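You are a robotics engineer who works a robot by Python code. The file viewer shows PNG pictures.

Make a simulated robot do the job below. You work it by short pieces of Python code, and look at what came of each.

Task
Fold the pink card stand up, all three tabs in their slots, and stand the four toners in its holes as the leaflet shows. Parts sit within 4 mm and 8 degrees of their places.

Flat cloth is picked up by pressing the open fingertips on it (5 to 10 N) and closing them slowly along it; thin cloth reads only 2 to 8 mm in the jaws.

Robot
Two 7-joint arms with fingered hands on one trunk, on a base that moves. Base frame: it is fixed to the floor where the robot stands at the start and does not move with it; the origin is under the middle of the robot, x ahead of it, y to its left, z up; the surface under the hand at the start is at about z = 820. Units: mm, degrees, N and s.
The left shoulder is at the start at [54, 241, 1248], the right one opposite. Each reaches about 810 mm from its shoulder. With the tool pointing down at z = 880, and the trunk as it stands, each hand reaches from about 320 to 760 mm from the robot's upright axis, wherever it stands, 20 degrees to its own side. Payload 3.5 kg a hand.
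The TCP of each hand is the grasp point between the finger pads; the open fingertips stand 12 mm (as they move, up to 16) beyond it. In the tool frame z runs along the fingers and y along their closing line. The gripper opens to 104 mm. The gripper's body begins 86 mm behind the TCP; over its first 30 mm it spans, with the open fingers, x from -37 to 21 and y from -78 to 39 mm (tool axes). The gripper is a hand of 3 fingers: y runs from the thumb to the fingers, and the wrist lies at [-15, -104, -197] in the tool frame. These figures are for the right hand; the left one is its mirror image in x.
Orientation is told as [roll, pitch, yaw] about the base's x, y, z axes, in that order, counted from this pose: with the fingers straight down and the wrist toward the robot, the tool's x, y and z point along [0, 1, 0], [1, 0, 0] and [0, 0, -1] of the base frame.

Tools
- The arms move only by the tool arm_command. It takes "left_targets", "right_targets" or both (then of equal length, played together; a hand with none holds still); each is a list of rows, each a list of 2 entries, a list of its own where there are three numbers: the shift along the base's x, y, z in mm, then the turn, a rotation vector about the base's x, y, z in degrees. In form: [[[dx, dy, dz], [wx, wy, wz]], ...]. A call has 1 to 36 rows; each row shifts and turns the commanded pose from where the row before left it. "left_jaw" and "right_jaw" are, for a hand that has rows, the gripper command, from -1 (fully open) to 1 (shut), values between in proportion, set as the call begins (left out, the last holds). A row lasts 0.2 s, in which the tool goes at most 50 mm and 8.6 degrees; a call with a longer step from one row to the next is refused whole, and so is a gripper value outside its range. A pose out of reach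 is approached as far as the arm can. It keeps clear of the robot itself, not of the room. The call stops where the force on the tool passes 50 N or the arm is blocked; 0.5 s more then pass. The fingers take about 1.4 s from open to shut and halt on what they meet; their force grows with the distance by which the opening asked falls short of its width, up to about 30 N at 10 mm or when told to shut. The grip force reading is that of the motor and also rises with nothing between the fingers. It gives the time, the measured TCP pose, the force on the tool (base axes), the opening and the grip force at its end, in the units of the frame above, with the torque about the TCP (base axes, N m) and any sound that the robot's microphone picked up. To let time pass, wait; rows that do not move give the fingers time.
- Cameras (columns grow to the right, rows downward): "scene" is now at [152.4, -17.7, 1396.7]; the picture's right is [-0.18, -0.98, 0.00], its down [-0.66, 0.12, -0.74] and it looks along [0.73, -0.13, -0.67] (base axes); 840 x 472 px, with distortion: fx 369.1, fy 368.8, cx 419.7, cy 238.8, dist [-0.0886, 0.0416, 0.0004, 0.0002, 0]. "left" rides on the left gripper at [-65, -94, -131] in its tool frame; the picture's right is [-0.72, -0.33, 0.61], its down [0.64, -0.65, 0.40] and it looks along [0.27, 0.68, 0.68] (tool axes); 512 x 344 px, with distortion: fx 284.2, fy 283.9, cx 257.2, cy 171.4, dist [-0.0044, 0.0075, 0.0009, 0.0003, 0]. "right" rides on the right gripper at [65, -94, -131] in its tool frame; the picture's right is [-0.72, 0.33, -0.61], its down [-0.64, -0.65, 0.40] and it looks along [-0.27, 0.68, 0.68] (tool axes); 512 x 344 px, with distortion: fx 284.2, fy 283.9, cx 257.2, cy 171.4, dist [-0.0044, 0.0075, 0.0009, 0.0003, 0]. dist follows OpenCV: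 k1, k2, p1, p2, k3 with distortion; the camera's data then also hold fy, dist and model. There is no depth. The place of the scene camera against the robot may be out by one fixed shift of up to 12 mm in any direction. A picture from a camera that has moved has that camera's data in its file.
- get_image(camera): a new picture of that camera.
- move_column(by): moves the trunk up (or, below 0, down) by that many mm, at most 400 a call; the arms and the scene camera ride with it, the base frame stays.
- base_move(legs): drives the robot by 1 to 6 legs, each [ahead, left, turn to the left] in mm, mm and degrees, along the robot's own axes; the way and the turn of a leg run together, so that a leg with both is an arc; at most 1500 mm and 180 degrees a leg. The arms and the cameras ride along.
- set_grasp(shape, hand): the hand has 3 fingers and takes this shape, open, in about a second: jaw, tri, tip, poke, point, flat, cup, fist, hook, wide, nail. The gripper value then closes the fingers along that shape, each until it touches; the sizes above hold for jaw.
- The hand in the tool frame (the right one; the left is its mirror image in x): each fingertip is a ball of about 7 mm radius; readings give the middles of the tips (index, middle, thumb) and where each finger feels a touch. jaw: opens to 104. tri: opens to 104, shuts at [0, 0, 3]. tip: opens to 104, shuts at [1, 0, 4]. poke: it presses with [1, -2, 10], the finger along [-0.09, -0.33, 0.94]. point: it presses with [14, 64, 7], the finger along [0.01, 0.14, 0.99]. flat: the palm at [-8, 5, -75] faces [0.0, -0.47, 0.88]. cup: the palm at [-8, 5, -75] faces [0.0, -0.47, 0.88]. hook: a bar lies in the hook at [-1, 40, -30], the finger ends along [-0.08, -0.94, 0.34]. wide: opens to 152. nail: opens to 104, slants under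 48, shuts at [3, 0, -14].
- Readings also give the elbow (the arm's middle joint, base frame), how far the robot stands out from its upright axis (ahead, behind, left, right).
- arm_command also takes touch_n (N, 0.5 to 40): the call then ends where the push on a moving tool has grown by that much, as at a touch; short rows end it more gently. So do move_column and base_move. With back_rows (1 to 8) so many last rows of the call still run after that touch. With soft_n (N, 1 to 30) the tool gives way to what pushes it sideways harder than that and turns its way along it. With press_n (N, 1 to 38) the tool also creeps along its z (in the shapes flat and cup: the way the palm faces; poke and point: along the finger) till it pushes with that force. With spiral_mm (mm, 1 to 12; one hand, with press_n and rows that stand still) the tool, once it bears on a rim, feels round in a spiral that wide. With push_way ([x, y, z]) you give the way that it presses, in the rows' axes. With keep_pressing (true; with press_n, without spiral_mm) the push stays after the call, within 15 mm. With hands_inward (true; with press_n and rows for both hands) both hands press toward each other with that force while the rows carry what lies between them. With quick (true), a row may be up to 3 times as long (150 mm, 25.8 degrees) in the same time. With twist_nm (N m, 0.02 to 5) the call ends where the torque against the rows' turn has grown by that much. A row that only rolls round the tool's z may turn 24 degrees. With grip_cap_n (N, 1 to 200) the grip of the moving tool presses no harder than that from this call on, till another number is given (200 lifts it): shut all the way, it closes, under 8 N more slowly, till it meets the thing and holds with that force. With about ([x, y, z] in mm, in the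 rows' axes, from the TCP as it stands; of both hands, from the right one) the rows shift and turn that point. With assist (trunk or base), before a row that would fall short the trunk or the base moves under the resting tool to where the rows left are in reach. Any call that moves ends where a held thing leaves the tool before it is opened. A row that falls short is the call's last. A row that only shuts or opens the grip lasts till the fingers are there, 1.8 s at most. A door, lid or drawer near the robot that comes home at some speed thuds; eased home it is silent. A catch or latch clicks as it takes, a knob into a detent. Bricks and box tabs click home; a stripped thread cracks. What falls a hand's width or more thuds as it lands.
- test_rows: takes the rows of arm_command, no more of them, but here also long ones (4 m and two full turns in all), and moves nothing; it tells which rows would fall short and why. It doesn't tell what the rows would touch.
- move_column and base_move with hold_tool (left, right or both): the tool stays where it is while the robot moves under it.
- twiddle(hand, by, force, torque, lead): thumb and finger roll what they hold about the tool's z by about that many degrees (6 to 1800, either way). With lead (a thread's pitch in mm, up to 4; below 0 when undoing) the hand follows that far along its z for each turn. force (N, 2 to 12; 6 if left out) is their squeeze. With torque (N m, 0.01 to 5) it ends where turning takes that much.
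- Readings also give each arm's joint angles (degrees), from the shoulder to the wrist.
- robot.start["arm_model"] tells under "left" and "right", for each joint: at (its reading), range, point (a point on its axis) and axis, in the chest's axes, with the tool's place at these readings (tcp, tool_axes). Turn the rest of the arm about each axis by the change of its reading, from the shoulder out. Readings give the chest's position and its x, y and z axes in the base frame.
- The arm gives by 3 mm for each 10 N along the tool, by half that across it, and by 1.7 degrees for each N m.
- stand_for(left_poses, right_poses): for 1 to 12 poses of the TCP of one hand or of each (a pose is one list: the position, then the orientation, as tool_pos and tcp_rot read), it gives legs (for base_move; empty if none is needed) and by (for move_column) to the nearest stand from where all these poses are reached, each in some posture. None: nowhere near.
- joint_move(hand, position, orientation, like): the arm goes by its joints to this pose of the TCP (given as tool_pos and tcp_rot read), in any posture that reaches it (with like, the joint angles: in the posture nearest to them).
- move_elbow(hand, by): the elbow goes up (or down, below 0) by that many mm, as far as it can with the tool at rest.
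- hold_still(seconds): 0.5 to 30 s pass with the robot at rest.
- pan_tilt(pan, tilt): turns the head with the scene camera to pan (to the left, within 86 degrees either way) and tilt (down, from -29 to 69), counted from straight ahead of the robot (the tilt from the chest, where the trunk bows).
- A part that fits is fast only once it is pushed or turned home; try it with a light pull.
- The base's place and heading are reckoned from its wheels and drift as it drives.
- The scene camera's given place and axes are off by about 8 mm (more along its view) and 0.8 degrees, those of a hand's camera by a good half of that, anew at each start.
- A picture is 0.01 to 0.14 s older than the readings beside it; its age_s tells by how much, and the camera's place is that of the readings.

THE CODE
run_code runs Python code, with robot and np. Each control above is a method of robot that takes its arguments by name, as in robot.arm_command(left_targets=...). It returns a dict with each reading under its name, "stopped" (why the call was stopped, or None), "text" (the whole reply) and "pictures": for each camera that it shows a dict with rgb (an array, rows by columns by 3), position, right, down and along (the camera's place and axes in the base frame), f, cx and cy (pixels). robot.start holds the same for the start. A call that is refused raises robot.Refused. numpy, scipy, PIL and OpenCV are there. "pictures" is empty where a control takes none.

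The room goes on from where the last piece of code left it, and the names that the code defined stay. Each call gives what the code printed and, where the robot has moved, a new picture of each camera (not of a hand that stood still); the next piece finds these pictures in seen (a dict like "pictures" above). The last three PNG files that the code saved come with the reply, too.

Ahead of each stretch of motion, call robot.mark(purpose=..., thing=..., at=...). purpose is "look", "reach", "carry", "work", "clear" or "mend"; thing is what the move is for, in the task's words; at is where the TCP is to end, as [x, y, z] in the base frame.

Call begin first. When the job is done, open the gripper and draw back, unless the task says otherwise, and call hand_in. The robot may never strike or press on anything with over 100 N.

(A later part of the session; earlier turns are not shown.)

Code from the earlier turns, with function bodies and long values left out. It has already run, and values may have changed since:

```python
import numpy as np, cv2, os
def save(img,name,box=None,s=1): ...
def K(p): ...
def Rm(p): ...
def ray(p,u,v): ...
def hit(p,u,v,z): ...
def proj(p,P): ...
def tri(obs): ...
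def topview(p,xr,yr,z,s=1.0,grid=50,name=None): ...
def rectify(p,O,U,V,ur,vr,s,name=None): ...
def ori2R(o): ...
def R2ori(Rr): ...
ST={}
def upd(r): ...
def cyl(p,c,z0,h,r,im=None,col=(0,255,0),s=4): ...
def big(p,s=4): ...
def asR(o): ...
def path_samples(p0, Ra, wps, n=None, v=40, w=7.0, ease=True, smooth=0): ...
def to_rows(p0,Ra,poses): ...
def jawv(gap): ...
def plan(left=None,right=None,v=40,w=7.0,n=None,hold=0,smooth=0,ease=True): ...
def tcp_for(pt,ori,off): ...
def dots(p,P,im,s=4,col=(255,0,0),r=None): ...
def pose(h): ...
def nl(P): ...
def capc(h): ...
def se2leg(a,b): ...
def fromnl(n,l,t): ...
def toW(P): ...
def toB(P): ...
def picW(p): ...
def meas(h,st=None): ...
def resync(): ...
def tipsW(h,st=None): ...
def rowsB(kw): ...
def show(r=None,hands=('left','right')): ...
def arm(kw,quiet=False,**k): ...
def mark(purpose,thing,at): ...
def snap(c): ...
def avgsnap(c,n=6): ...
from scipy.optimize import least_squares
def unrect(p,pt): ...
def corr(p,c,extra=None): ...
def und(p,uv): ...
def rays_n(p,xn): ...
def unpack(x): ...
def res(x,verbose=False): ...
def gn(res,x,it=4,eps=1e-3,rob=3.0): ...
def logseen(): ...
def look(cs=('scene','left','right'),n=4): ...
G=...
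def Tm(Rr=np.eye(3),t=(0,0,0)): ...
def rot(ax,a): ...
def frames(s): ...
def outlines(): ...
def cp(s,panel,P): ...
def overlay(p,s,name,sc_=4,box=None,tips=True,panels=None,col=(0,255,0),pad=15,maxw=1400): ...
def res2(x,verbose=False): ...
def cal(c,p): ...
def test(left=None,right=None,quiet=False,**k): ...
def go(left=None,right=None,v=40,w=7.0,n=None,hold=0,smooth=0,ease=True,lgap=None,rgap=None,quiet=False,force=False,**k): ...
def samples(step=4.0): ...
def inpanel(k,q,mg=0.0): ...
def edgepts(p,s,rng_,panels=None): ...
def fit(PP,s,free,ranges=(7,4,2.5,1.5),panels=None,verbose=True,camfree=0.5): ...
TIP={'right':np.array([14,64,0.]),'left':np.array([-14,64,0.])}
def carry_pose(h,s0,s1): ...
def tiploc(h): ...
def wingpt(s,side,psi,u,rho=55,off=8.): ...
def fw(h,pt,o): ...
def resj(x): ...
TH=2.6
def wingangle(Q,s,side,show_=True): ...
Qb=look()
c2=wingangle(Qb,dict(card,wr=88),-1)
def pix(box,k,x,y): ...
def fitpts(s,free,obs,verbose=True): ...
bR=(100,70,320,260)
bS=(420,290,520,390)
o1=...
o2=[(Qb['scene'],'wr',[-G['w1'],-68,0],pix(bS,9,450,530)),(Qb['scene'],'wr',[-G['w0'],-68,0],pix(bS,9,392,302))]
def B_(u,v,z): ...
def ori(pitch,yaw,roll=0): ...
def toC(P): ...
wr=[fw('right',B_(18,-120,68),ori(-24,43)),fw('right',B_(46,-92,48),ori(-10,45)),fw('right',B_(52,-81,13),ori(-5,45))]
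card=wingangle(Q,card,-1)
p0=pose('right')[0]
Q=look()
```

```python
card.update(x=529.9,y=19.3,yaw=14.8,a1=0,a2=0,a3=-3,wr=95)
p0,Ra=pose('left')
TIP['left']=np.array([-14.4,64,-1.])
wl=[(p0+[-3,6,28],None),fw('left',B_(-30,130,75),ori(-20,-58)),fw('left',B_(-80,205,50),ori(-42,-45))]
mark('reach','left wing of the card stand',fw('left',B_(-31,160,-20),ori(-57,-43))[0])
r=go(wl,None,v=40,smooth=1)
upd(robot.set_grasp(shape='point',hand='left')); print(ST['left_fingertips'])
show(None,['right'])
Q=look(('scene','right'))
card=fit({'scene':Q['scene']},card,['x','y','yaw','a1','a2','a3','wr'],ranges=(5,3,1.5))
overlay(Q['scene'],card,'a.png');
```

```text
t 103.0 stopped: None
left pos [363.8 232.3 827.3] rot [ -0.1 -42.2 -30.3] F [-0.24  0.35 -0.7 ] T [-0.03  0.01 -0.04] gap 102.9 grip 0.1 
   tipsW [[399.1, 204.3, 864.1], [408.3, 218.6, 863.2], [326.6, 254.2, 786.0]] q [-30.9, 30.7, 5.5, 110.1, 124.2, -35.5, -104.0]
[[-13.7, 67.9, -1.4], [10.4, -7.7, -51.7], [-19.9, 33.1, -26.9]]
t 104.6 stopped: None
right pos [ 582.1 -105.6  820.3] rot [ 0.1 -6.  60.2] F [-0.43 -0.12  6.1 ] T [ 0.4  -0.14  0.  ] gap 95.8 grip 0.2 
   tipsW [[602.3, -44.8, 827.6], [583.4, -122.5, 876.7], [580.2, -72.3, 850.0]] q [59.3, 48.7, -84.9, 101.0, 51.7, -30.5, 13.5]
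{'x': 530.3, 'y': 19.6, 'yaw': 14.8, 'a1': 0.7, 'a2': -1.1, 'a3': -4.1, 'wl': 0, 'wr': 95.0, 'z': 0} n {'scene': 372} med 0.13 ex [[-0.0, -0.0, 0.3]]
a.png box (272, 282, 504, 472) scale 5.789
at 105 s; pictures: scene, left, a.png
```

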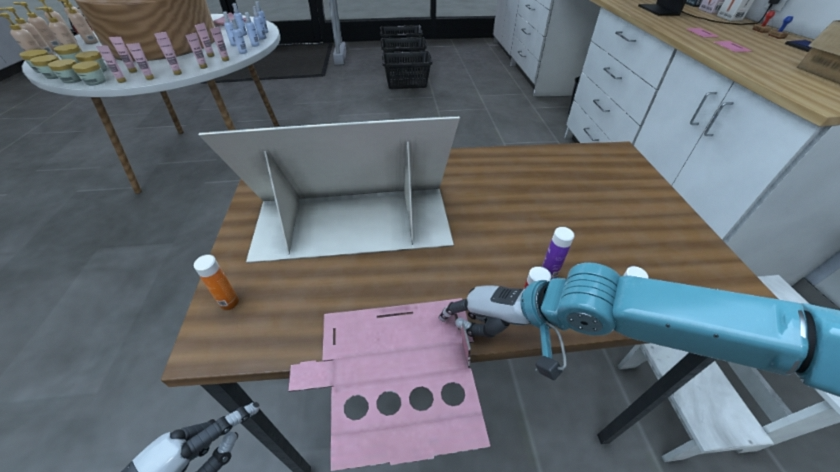

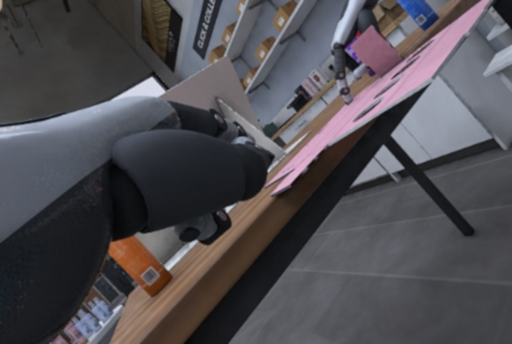

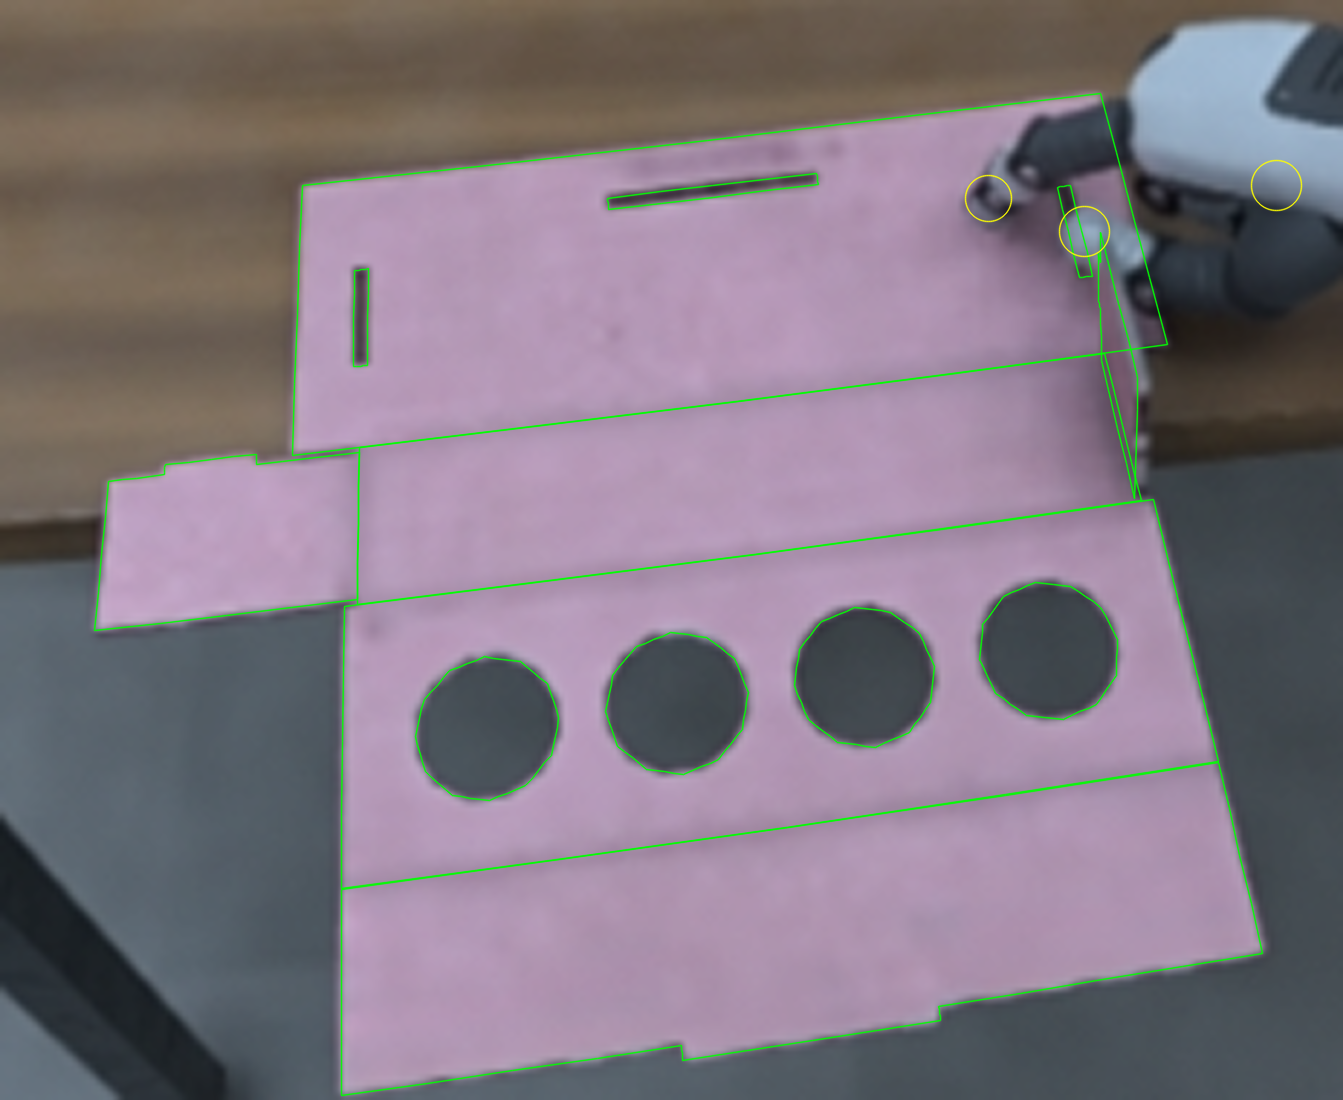

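```python
TIP['left']=np.array([-14.2,65.,-1.]); card.update(a1=0,a2=0)
yl=card['yaw']-43
wl=[fw('left',B_(-58,183,-14),ori(-55,-43)),fw('left',B_(-46,173,-20),ori(-57,-43)),fw('left',B_(-32,160,-20),ori(-57,-43))]
mark('reach','left wing of the card stand',wl[-1][0])
r=go(wl,None,v=22,smooth=1)
print(toC(tipsW('left')))
arc=[(-4,-32,-57),(10,-31,-56),(25,-28,-54),(40,-26,-52),(55,-24,-49),(70,-24,-47),(85,-24,-44),(100,-24,-43),(112,-24,-41),(123,-24,-40)]
wl=[fw('left',wingpt(card,1,psi,u),[0,pt,yl]) for psi,u,pt in arc]
mark('work','left wing of the card stand',wl[-1][0])
r=go(wl,None,n=13,hold=8)
Qa=look(('scene',),n=1); ta=ST['time_s']; tipa=toC(tipsW('left'))
wl=[fw('left',wingpt(card,1,108,-24),[0,-41,yl]),fw('left',cp(card,'wall',[-22,128,64]),[0,-39,yl])]
r=go(wl,None,n=5,hold=2)
Qb=look(); print(tipa)
overlay(Qa['scene'],dict(card,wl=123),'a.png',box=(290,310,390,410),tips=False)
overlay(Qb['scene'],dict(card,wl=90),'b.png',box=(290,310,390,410)); overlay(Qb['left'],dict(card,wl=90),'c.png',box=(190,70,410,260));
```

```text
t 106.5 stopped: None
left pos [431.9 194.8 746.1] rot [ -0.1 -57.3 -28.4] F [ 0.1  -0.02 -0.5 ] T [ 0.01 -0.    0.02] gap 96.1 grip 0.0 
   tipsW [[455.3, 166.5, 798.9], [391.2, 228.4, 771.3], [418.5, 182.0, 786.7]] q [-8.2, 10.2, 4.5, 71.0, 131.7, -58.9, -131.7]
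[[-34.9 161.3 -25.2]
 [-81.1 237.4 -52.8]
 [-66.5 185.6 -37.4]]
t 111.0 stopped: None
left pos [447.5 128.4 828.4] rot [  0.1 -40.3 -28.4] F [-0.05  0.2   0.33] T [-0.04  0.01  0.01] gap 96.1 grip 0.0 
   tipsW [[482.7, 93.7, 868.6], [415.2, 157.2, 867.6], [444.8, 109.8, 868.9]] q [-1.6, 44.8, -40.7, 112.9, 107.1, 6.2, -78.7]
   touchW [[487.8, 86.9, 868.5], None, None]
t 112.6 stopped: None
left pos [436.6 174.1 842.9] rot [  0.1 -39.4 -28.4] F [-0.13  0.26  0.26] T [ 0.   -0.04  0.01] gap 0.0 grip 0.1 
   tipsW [[472.7, 138.5, 883.2], [404.8, 202.7, 882.8], [434.5, 155.2, 883.2]] q [-11.8, 44.9, -23.9, 115.3, 102.5, -5.1, -73.6]
[[-27.   83.9  44.5]
 [-76.1 162.5  43.5]
 [-59.6 109.1  44.8]]
a.png box (290, 310, 390, 410) scale 9
b.png box (290, 310, 390, 410) scale 9
c.png box (190, 70, 410, 260) scale 5.789
at 113 s; pictures: scene, left, a.png, b.png, c.png
```

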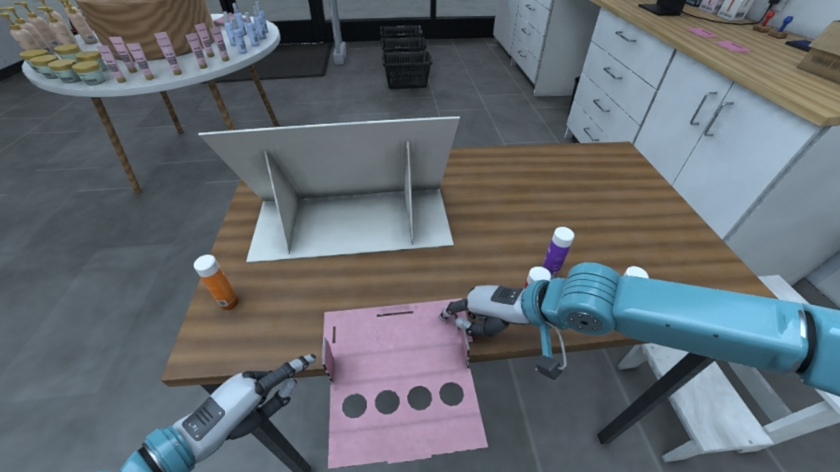

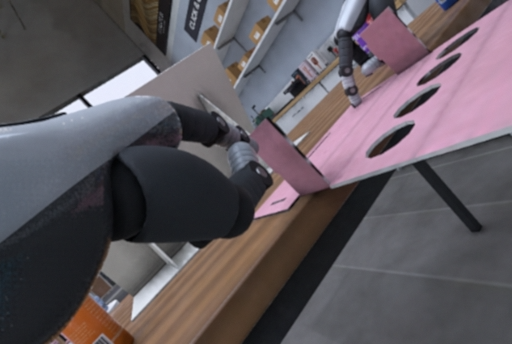

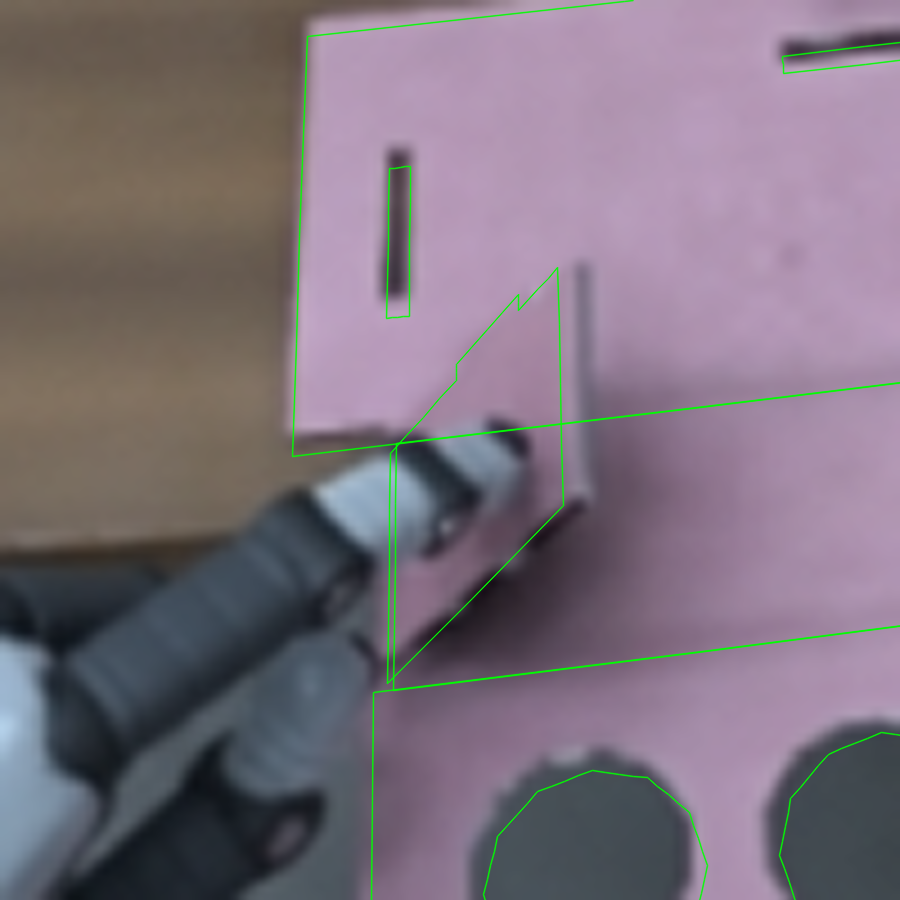

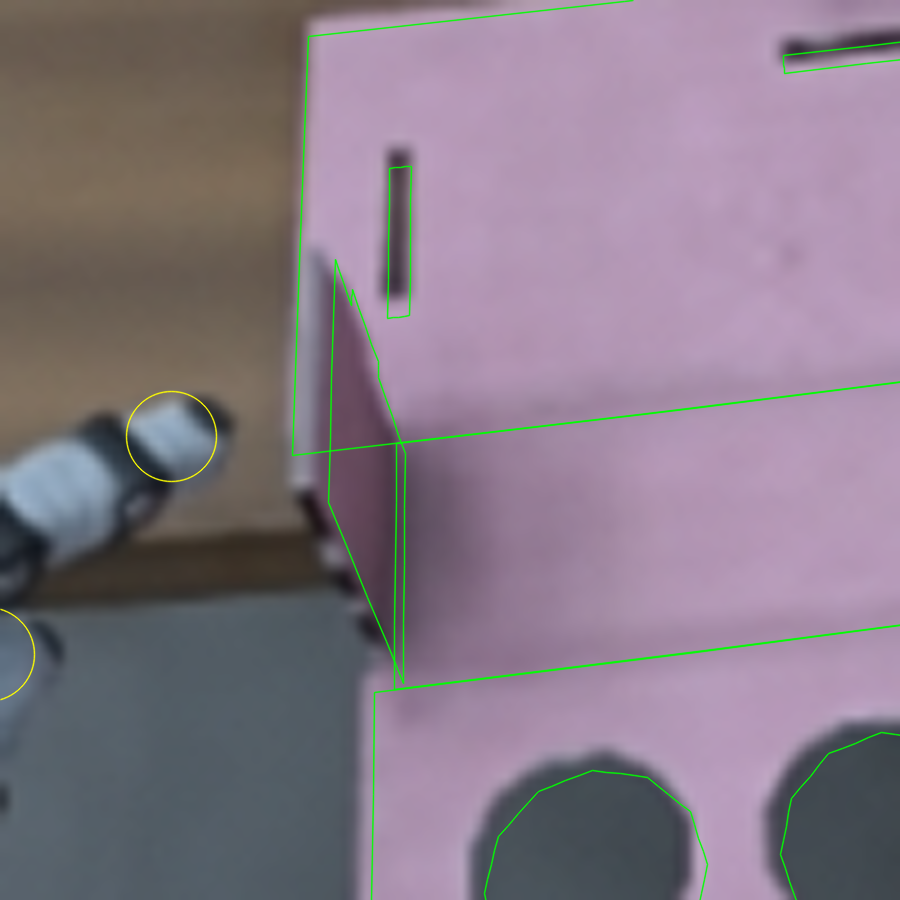

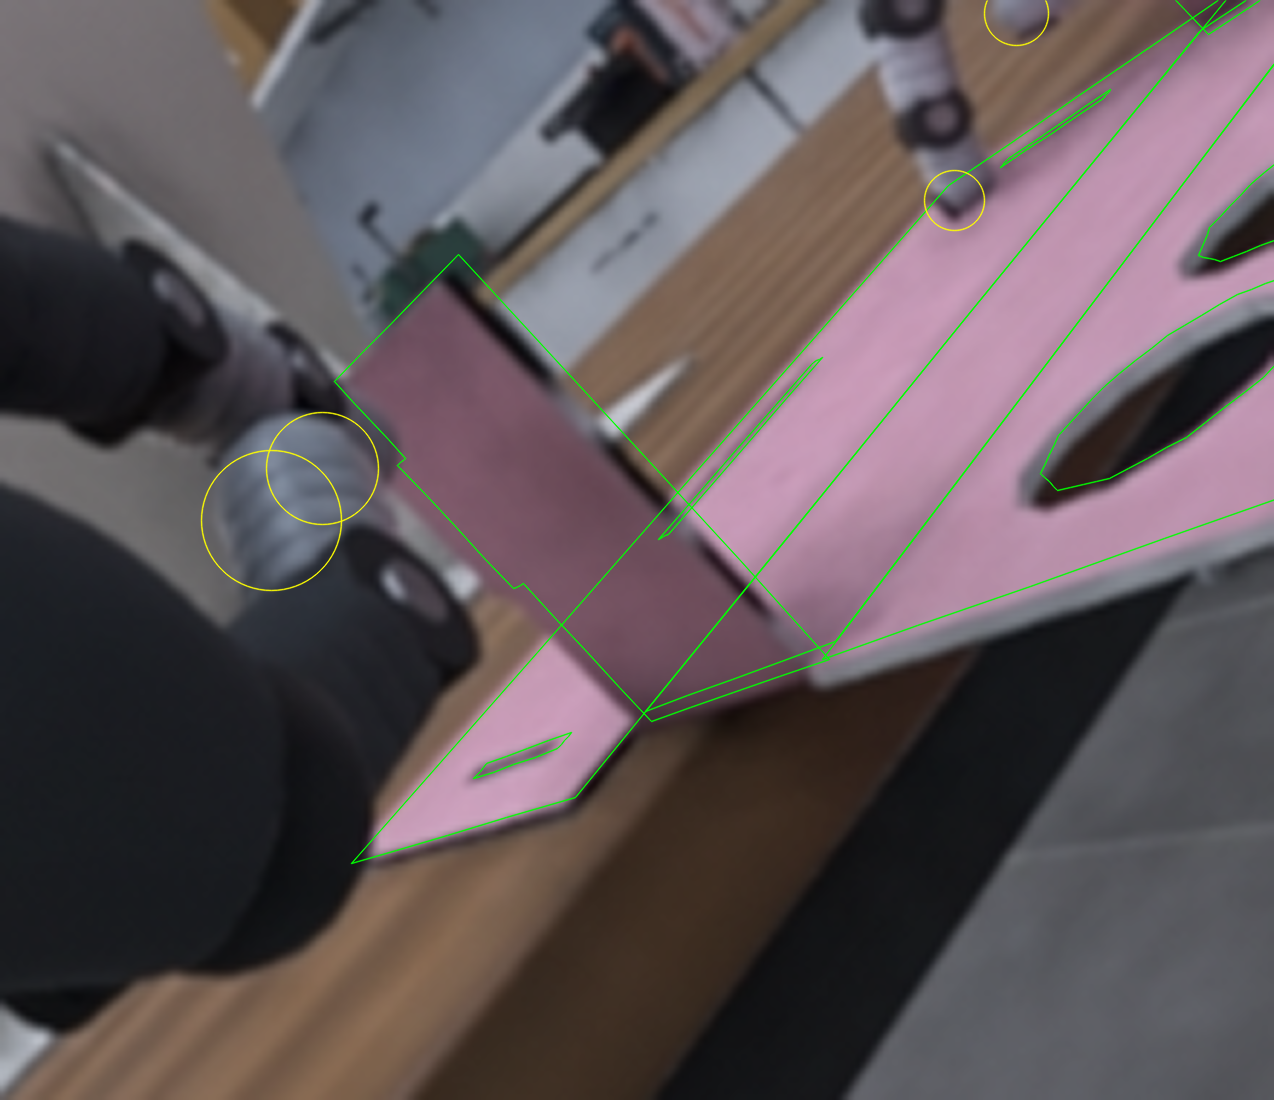

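```python
card=fit({c:Qb[c] for c in('scene','left')},dict(card,wl=88,yaw=13.8,x=531.5),['x','y','yaw','a1','a2','a3','wl','wr'],ranges=(5,3,2,1.5),camfree=1.0)
ca=fit(Qa,dict(card,wl=126),['wl'],ranges=(4,2.5,1.5))
overlay(Qa['scene'],ca,'a.png',box=(290,310,390,410),tips=False)
overlay(Qb['scene'],card,'b.png',box=(290,310,390,410)); overlay(Qb['left'],card,'c.png',box=(190,70,410,260));
```

```text
{'x': 531.5, 'y': 21.1, 'yaw': 14.0, 'a1': -0.2, 'a2': 0.2, 'a3': -3.9, 'wl': 89.5, 'wr': 96.2, 'z': 0} n {'scene': 334, 'left': 272} med 0.16 ex [[0.1, -0.1, 0.6], [-0.1, 0.1, 0.2]]
{'x': 531.5, 'y': 21.1, 'yaw': 14.0, 'a1': -0.2, 'a2': 0.2, 'a3': -3.9, 'wl': 126.6, 'wr': 96.2, 'z': 0} n {'scene': 354} med 0.14 ex [[0.2, -0.2, 0.4]]
a.png box (290, 310, 390, 410) scale 9
b.png box (290, 310, 390, 410) scale 9
c.png box (190, 70, 410, 260) scale 5.789
at 113 s; pictures: a.png, b.png, c.png
```

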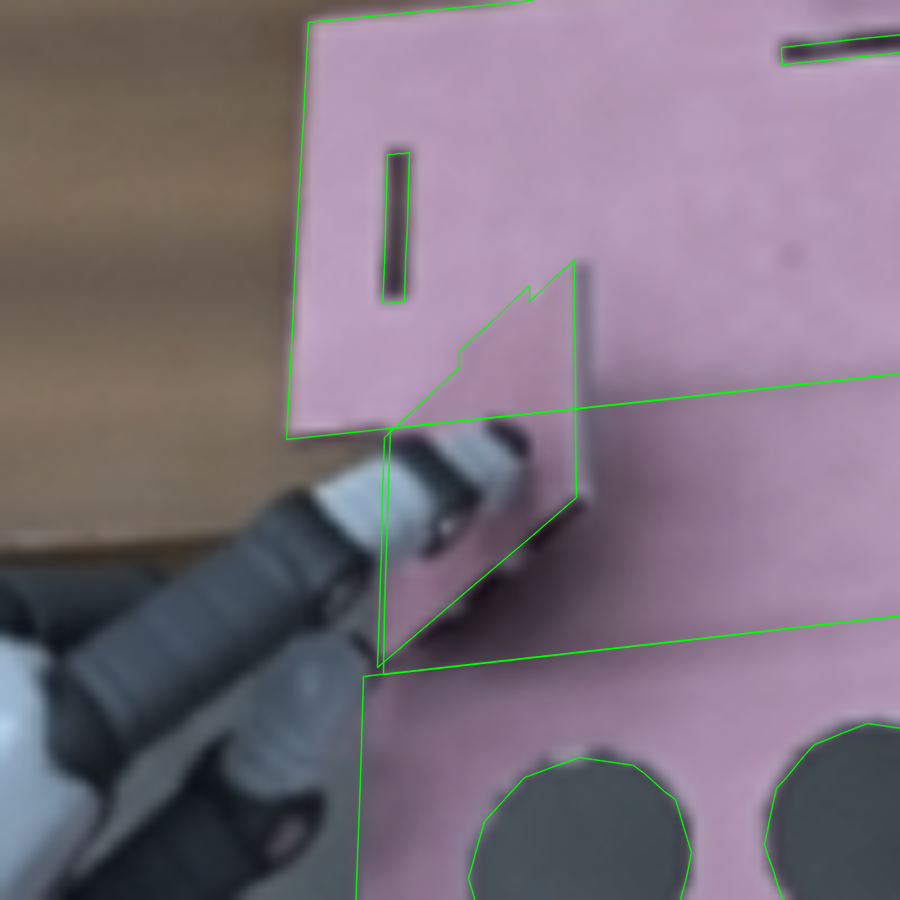

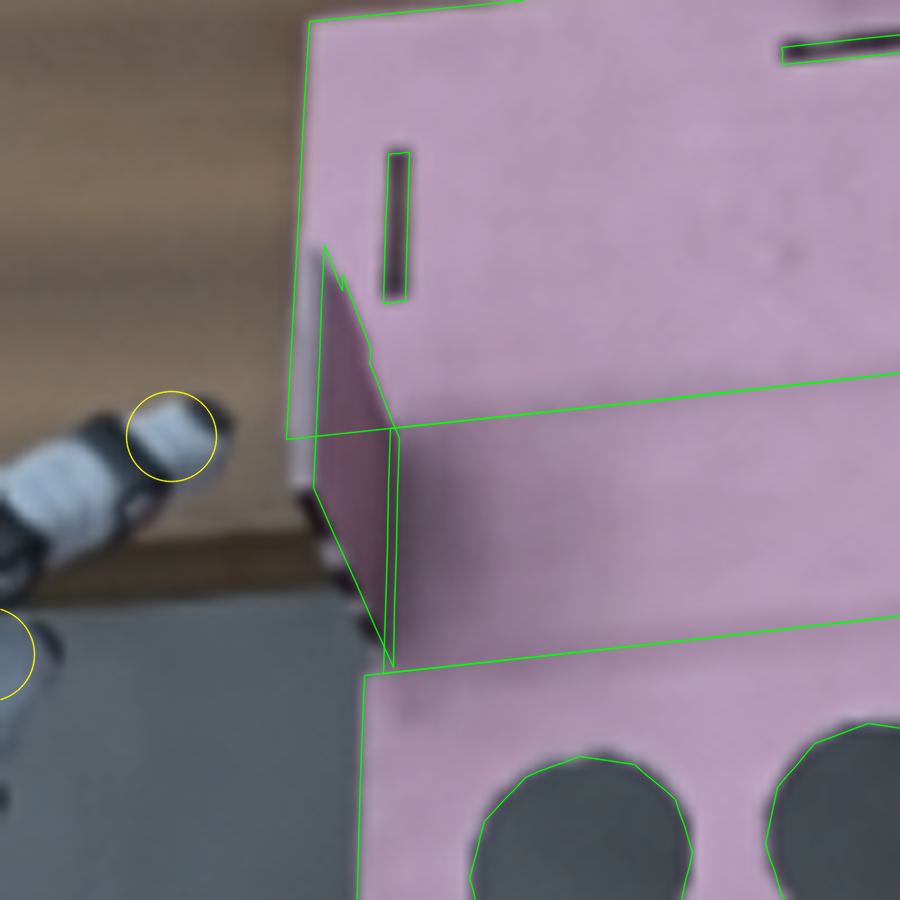

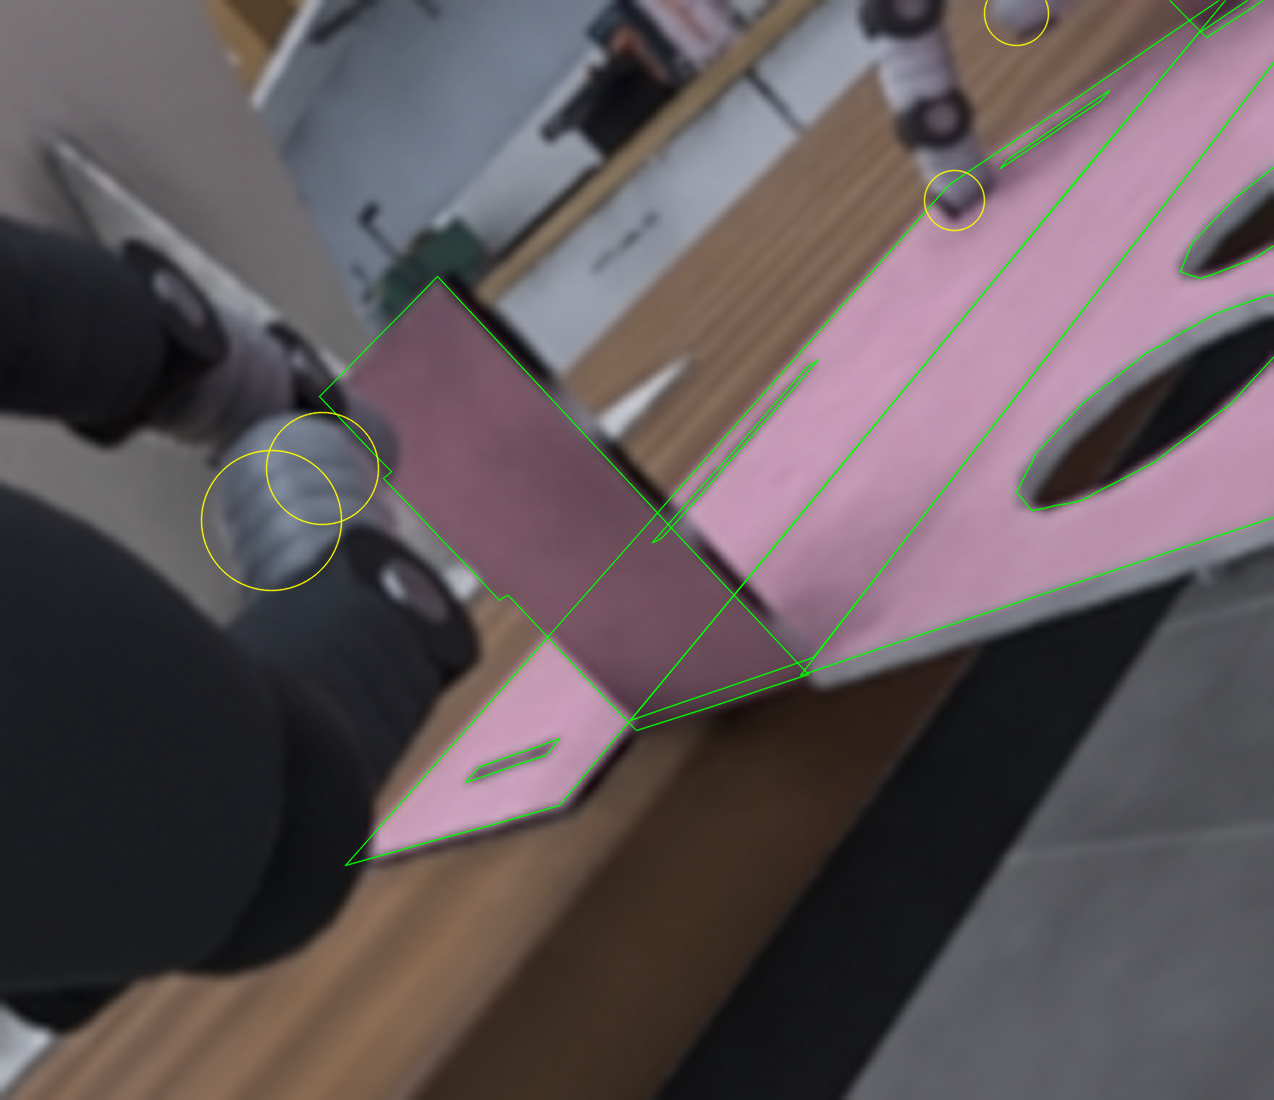

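```python
card.update(a1=0,a2=0,wr=95.2)
wl=[(B_(-20,178,78),ori(-18,-55)),(B_(52,125,88),ori(-4,-85)),(B_(60,45,60),ori(0,-102)),(B_(60,28,19),ori(0,-104))]
print(test(wl,None,v=35,smooth=1))
mark('reach','base of the card stand',B_(60,28,10))
if test(wl,None,v=35,smooth=1,quiet=True):
    upd(robot.set_grasp(shape='jaw',hand='left'))
    r=go(wl,None,v=35,smooth=1,lgap=0,grip_cap_n=10)
    print(toC(tipsW('left')))
```

```text
every row is in reach
True
t 117.4 stopped: None
left pos [579.8  61.8 840.7] rot [  0.   -0.3 -90.2] F [0.37 0.85 0.8 ] T [-0.    0.05  0.01] gap 38.6 grip 0.0 
   tipsW [[573.7, 6.2, 836.9], [590.7, 57.6, 836.8], [579.8, 82.5, 837.9]] q [84.2, 12.7, -111.7, 56.9, 135.3, -48.8, -80.5]
[[ 37.3 -24.6  12.8]
 [ 66.3  21.1  12.7]
 [ 61.7  47.9  13.8]]
at 117 s; pictures: scene, left
```

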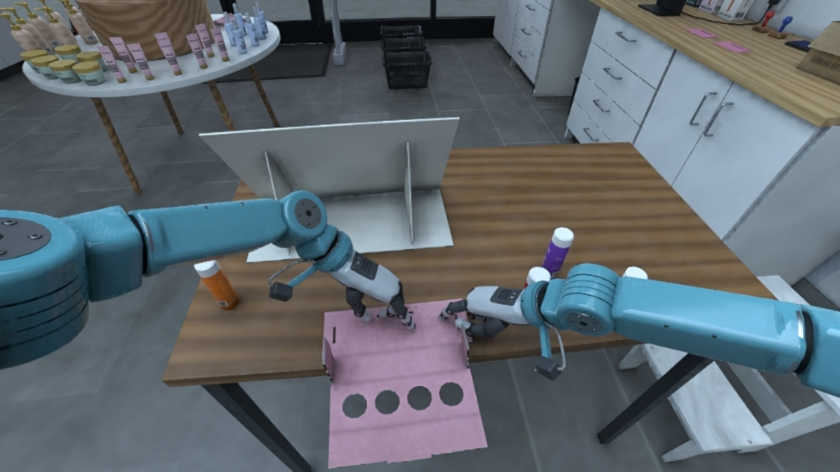

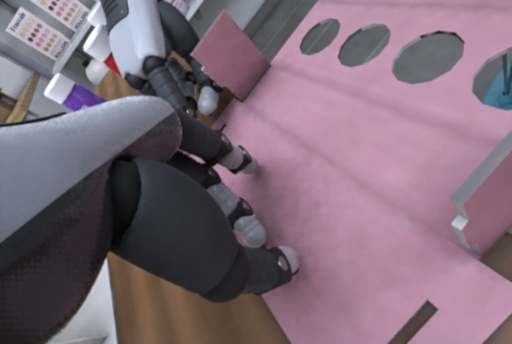

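```python
Q=look()
card=fit({c:Q[c] for c in('scene','left')},card,['x','y','yaw','a1','a2','a3','wl','wr'],ranges=(5,3,2,1.5),camfree=1.0)
overlay(Q['scene'],card,'a.png',box=(290,260,520,420)); overlay(Q['left'],card,'b.png')
print(r['text'])
```

```text
{'x': 531.7, 'y': 22.1, 'yaw': 13.9, 'a1': -0.2, 'a2': 0.6, 'a3': -5.4, 'wl': 88.9, 'wr': 93.5, 'z': 0} n {'scene': 309, 'left': 143} med 0.18 ex [[0.0, -1.2, 0.5], [-0.0, 0.3, -0.4]]
a.png box (290, 260, 520, 420) scale 6.087
b.png box (165, 0, 512, 344) scale 3.198
time_s: 117.4
left_tool_pos: [1032.2, 21.5, 840.7]
left_tcp_rot: [0.0, -0.3, 100.8]
left_force: [-0.2, -0.9, 0.8]
left_ft_torque: [0.01, -0.05, 0.01]
left_finger_gap: 38.6
left_grasp_force: 0.0
left_shape: jaw
left_fingertips: [[-6.0, 55.6, 4.1], [10.9, 4.1, 3.9], [-0.1, -20.7, 2.7]]
left_joint angles: [84.2, 12.7, -111.7, 56.9, 135.3, -48.8, -80.5]
left_elbow: [1276.6, -154.4, 1161.4]
right_tool_pos: [998.3, 184.8, 821.8]
right_tcp_rot: [0.0, -6.1, -108.9]
right_force: [-0.5, -0.4, 8.4]
right_still pressing with: 8
right_ft_torque: [-0.53, 0.06, 0.02]
right_finger_gap: 95.8
right_grasp_force: 0.0
right_shape: point
right_fingertips: [[12.4, 63.5, 0.3], [-9.4, -8.0, -57.6], [18.3, 30.9, -26.6]]
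right_touch: [[15.2, 63.6, 4.9], -, -]
right_joint angles: [59.0, 48.5, -84.9, 100.6, 51.7, -30.0, 13.4]
right_elbow: [1103.8, 559.5, 1103.1]
left joints allow a turn about the tool's z of: [20.0, -40.0]
trunk travel left (down, up): [-327.0, 427.0]
robot x, y, heading: [1492.6, 238.1, -157.5]
stands out: [595.0, 240.0, 357.0, 514.0]
chest position: [1457.3, 223.2, 1234.7]
chest axes: [[-0.918, -0.3824, -0.105], [0.3845, -0.9231, -0.0001], [-0.0969, -0.0404, 0.9945]]
head pan, tilt: [-5.0, 45.0]
at 120 s; pictures: a.png, b.png
```

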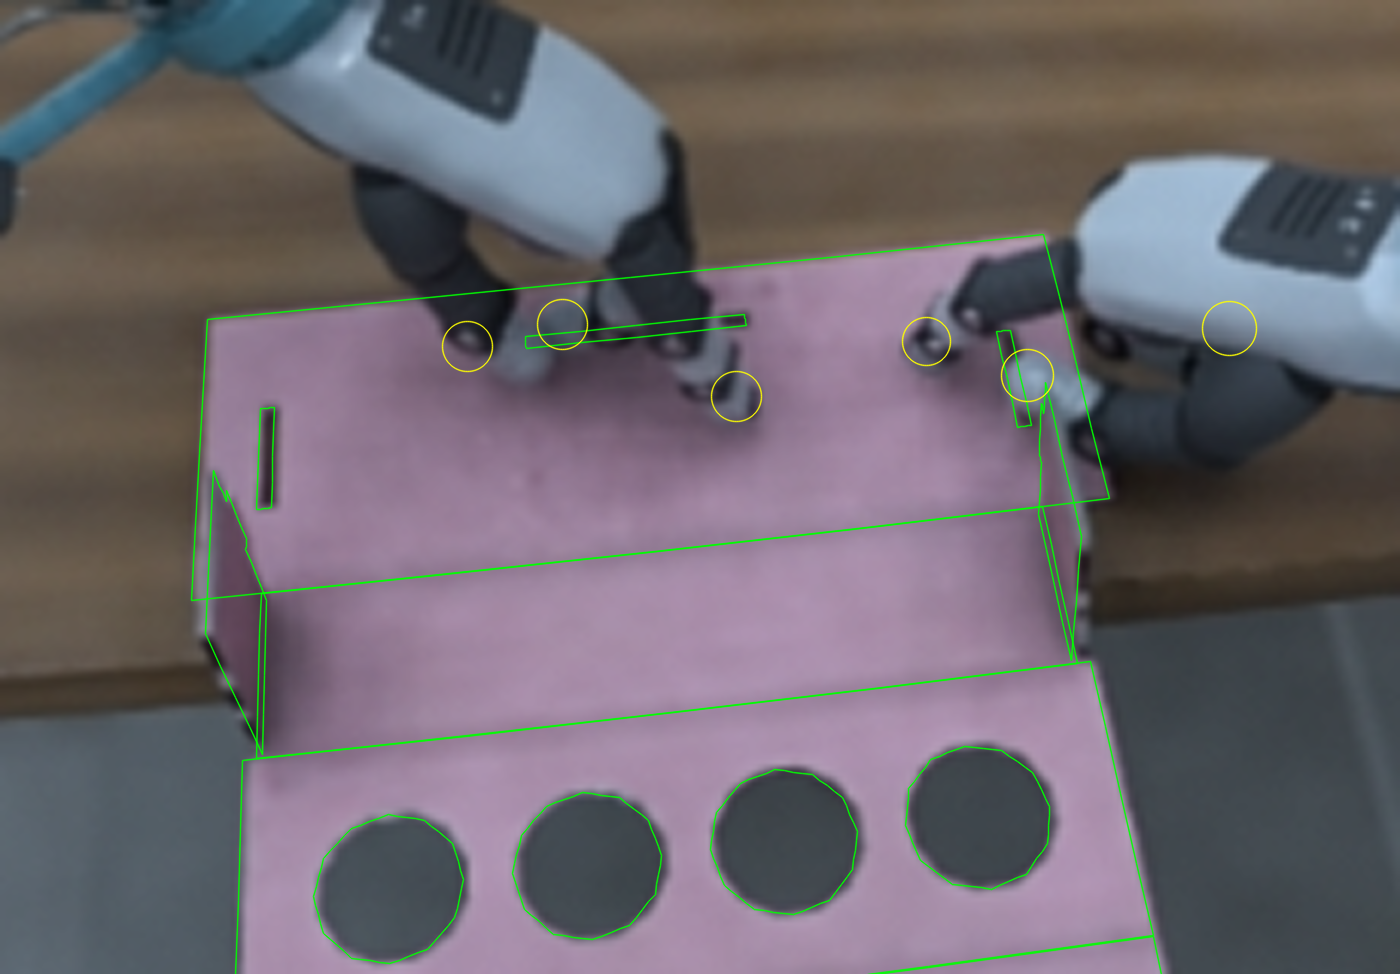

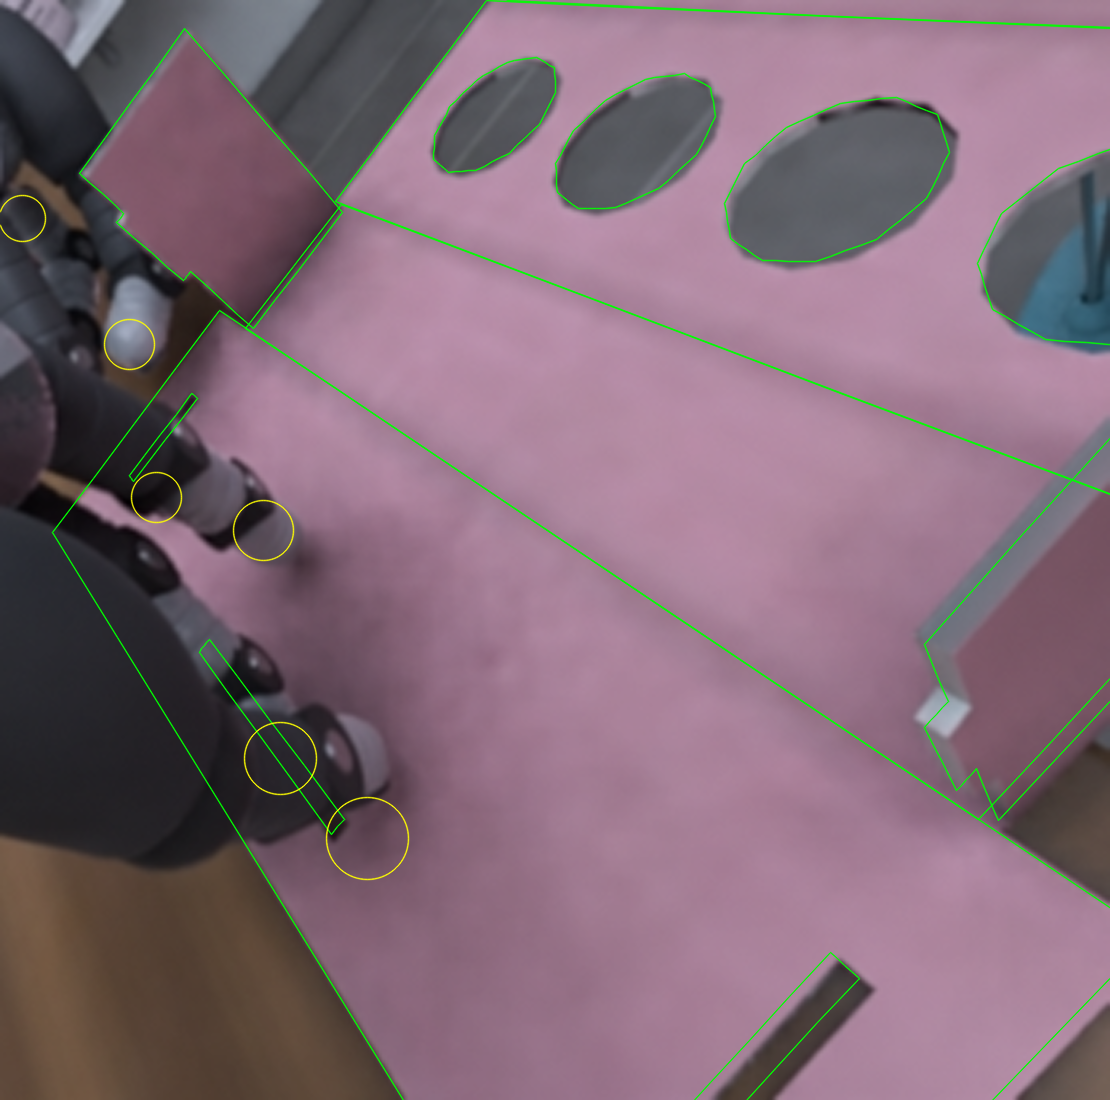

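```python
card.update(x=531.6,y=21.3,a1=0,a2=0,a3=-3.5,wl=89.3,wr=95)
p0=pose('left')[0]
mark('work','base of the card stand',p0+[0,0,-8])
r=go([(p0+[0,0,-7],None)],None,n=3,hold=5,press_n=11,keep_pressing=True); show(None,['right'])
print(toC(tipsW('left')))
Q=look(('scene','left'))
card=fit(Q,card,['x','y','yaw','a1','a2','a3','wl','wr'],ranges=(4,2.5,1.5),camfree=1.0)
overlay(Q['left'],card,'b.png');
```

```text
t 122.1 stopped: None
left pos [581.5  60.9 836.7] rot [  0.2  -0.2 -90.1] F [-0.75  2.47 12.24] T [0.03 0.07 0.03] gap 2.4 grip 0.0 
   tipsW [[575.5, 37.7, 832.2], [592.4, 57.7, 833.4], [580.7, 68.5, 834.1]] q [83.0, 12.1, -110.9, 55.4, 134.7, -49.1, -81.0]
   touchW [[571.9, 36.5, 823.5], None, [577.8, 70.0, 825.5]]
t 122.1 stopped: None
right pos [ 582.1 -105.4  822. ] rot [ 0.1 -6.1 60. ] F [ 1.3  -0.15  7.8 ] T [ 0.44 -0.13 -0.08] gap 0.0 grip 0.1 
   tipsW [[601.5, -44.2, 829.4], [583.3, -122.3, 878.4], [580.2, -72.1, 851.8]] q [59.0, 48.5, -84.8, 100.5, 51.5, -30.0, 13.6]
[[46.5  5.3  8.1]
 [67.8 20.8  9.3]
 [59.  34.  10. ]]
{'x': 532.2, 'y': 21.5, 'yaw': 13.9, 'a1': 0.3, 'a2': -0.3, 'a3': -4.8, 'wl': 88.4, 'wr': 93.6, 'z': 0} n {'scene': 312, 'left': 97} med 0.16 ex [[-0.4, -0.6, 0.3], [0.4, 0.6, -1.1]]
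b.png box (162, 0, 512, 344) scale 3.198
at 122 s; pictures: scene, right, left, b.png
```

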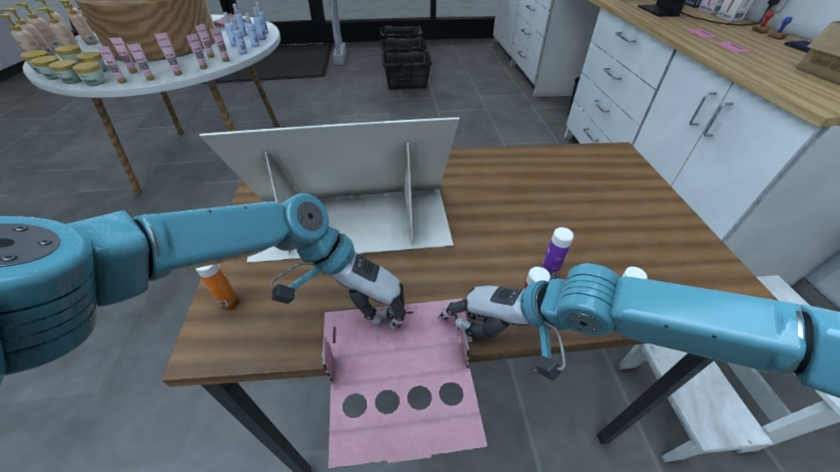

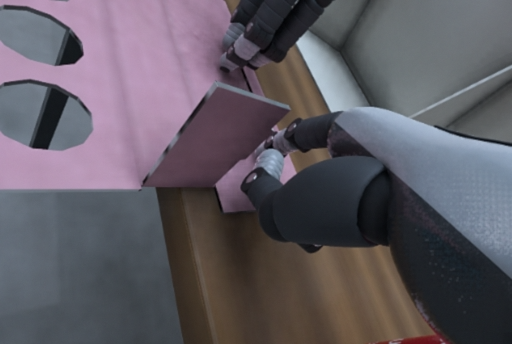

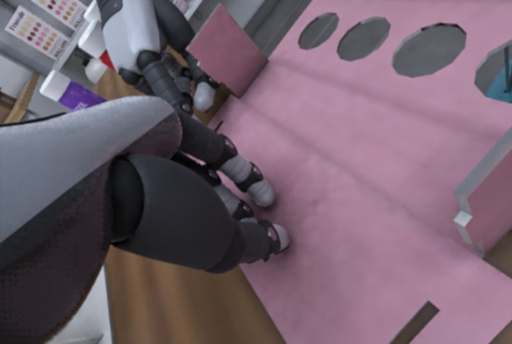

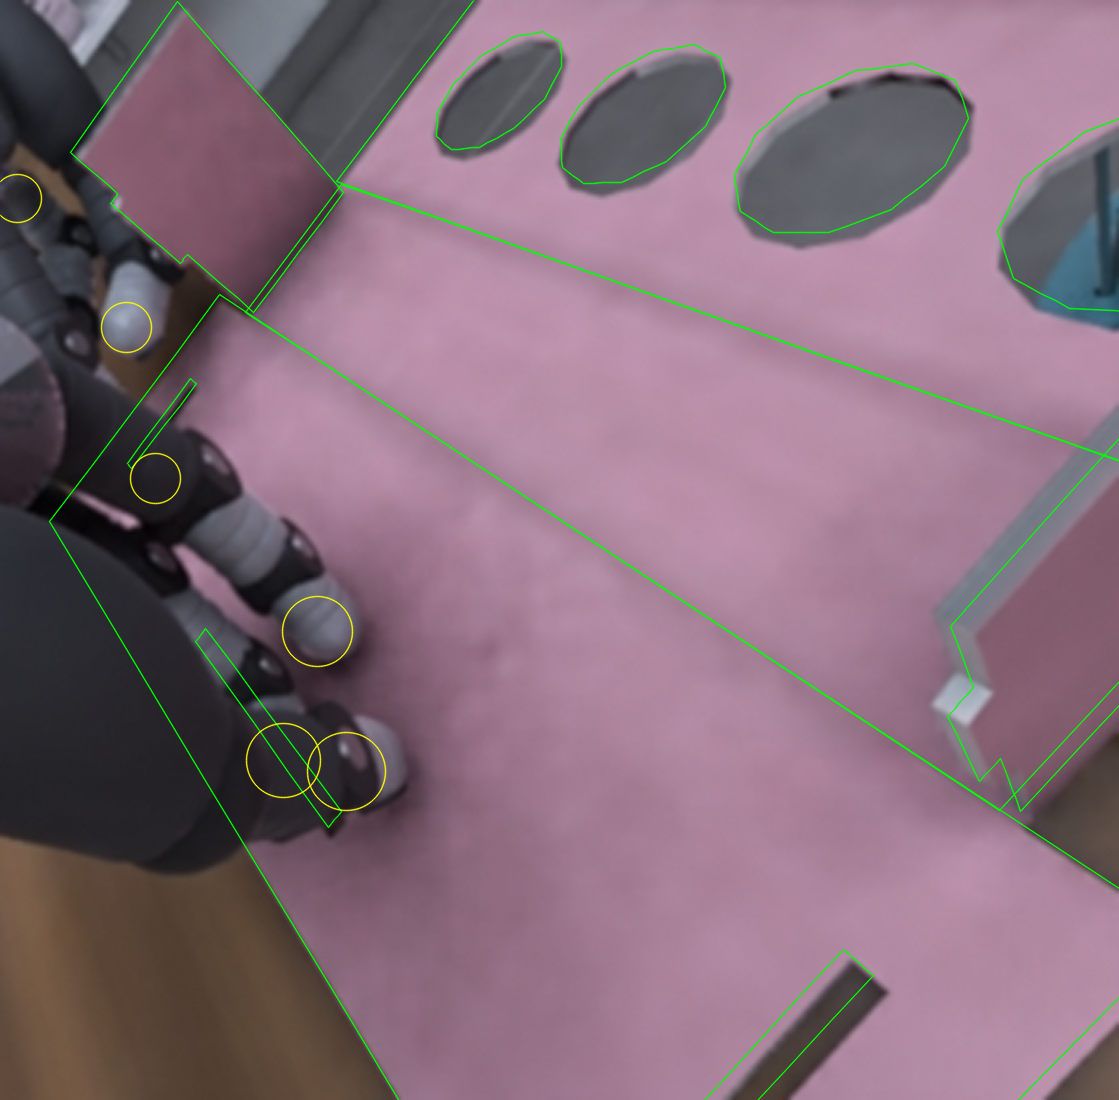

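```python
card.update(x=531.8,y=21.3,yaw=13.95,a1=0,a2=0,a3=-3.5,wl=89.2,wr=94.8)
PINCH=np.array([-32.,-56.,0.]); TP=np.array([1.,0,4.])
def pinchpt(s): return cp(s,'wr',PINCH)
oP=ori(0,90)
p0,Ra=pose('right')
g=tcp_for(pinchpt(card),oP,TP)
w1=[(p0+[-1,-2,45],None),(p0+[-6,0,88],ori(-3,55)),(g+[0,0,36],oP)]
full=w1+[(g,oP)]+[(tcp_for(pinchpt(dict(card,a1=a,wr=90)),oP,TP),oP) for a in(20,45,70,92)]
print(test(None,full))
mark('reach','right wing of the card stand',g)
if test(None,full,quiet=True):
    go(None,w1,v=35,smooth=1)
    upd(robot.set_grasp(shape='tip',hand='right'))
    r=go(None,[(g,oP)],v=12,rgap=28,hold=2); show(None,['left'])
    print(toC(tipsW('right')))
    Q=look(); overlay(Q['right'],card,'a.png',box=(100,100,360,344)); overlay(Q['left'],card,'b.png',box=(130,0,330,150));overlay(Q['scene'],card,'c.png',box=(400,280,540,420))
```

```text
every row is in reach
True
t 125.1 stopped: None
right pos [525.3 -85.6 913.8] rot [ -0.    1.1 103.6] F [ 0.38 -0.68  0.  ] T [-0.03 -0.03 -0.01] gap 0.0 grip 0.1 
   tipsW [[497.1, -27.5, 913.3], [536.1, -90.1, 971.5], [500.1, -59.4, 939.8]] q [75.2, 44.6, -85.4, 103.2, 96.3, -54.7, -41.8]
t 127.8 stopped: None
right pos [525.6 -83.8 877.7] rot [  0.1   1.2 103.7] F [ 0.01  0.08 -0.07] T [-0.03  0.01 -0.02] gap 27.6 grip 0.1 
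   tipsW [[521.1, -65.7, 873.2], [535.4, -84.5, 926.2], [530.7, -104.9, 875.1]] q [71.2, 43.1, -86.3, 99.8, 94.5, -52.0, -44.7]
t 127.8 stopped: None
left pos [580.9  61.4 835.3] rot [  0.    0.  -90.1] F [-0.46  2.33 10.8 ] T [ 0.08  0.09 -0.02] gap 0.3 grip 10.5 
   tipsW [[574.7, 55.2, 831.5], [591.7, 60.0, 831.1], [580.5, 65.2, 831.6]] q [83.0, 12.0, -111.0, 55.2, 134.6, -49.2, -80.9]
[[ -31.3  -81.9   49.1]
 [ -22.  -103.5  102.1]
 [ -31.5 -122.2   51. ]]
a.png box (100, 100, 360, 344) scale 4.508
b.png box (130, 0, 330, 150) scale 7.0
c.png box (400, 280, 540, 420) scale 7.857
at 128 s; pictures: scene, right, a.png, b.png, c.png
```

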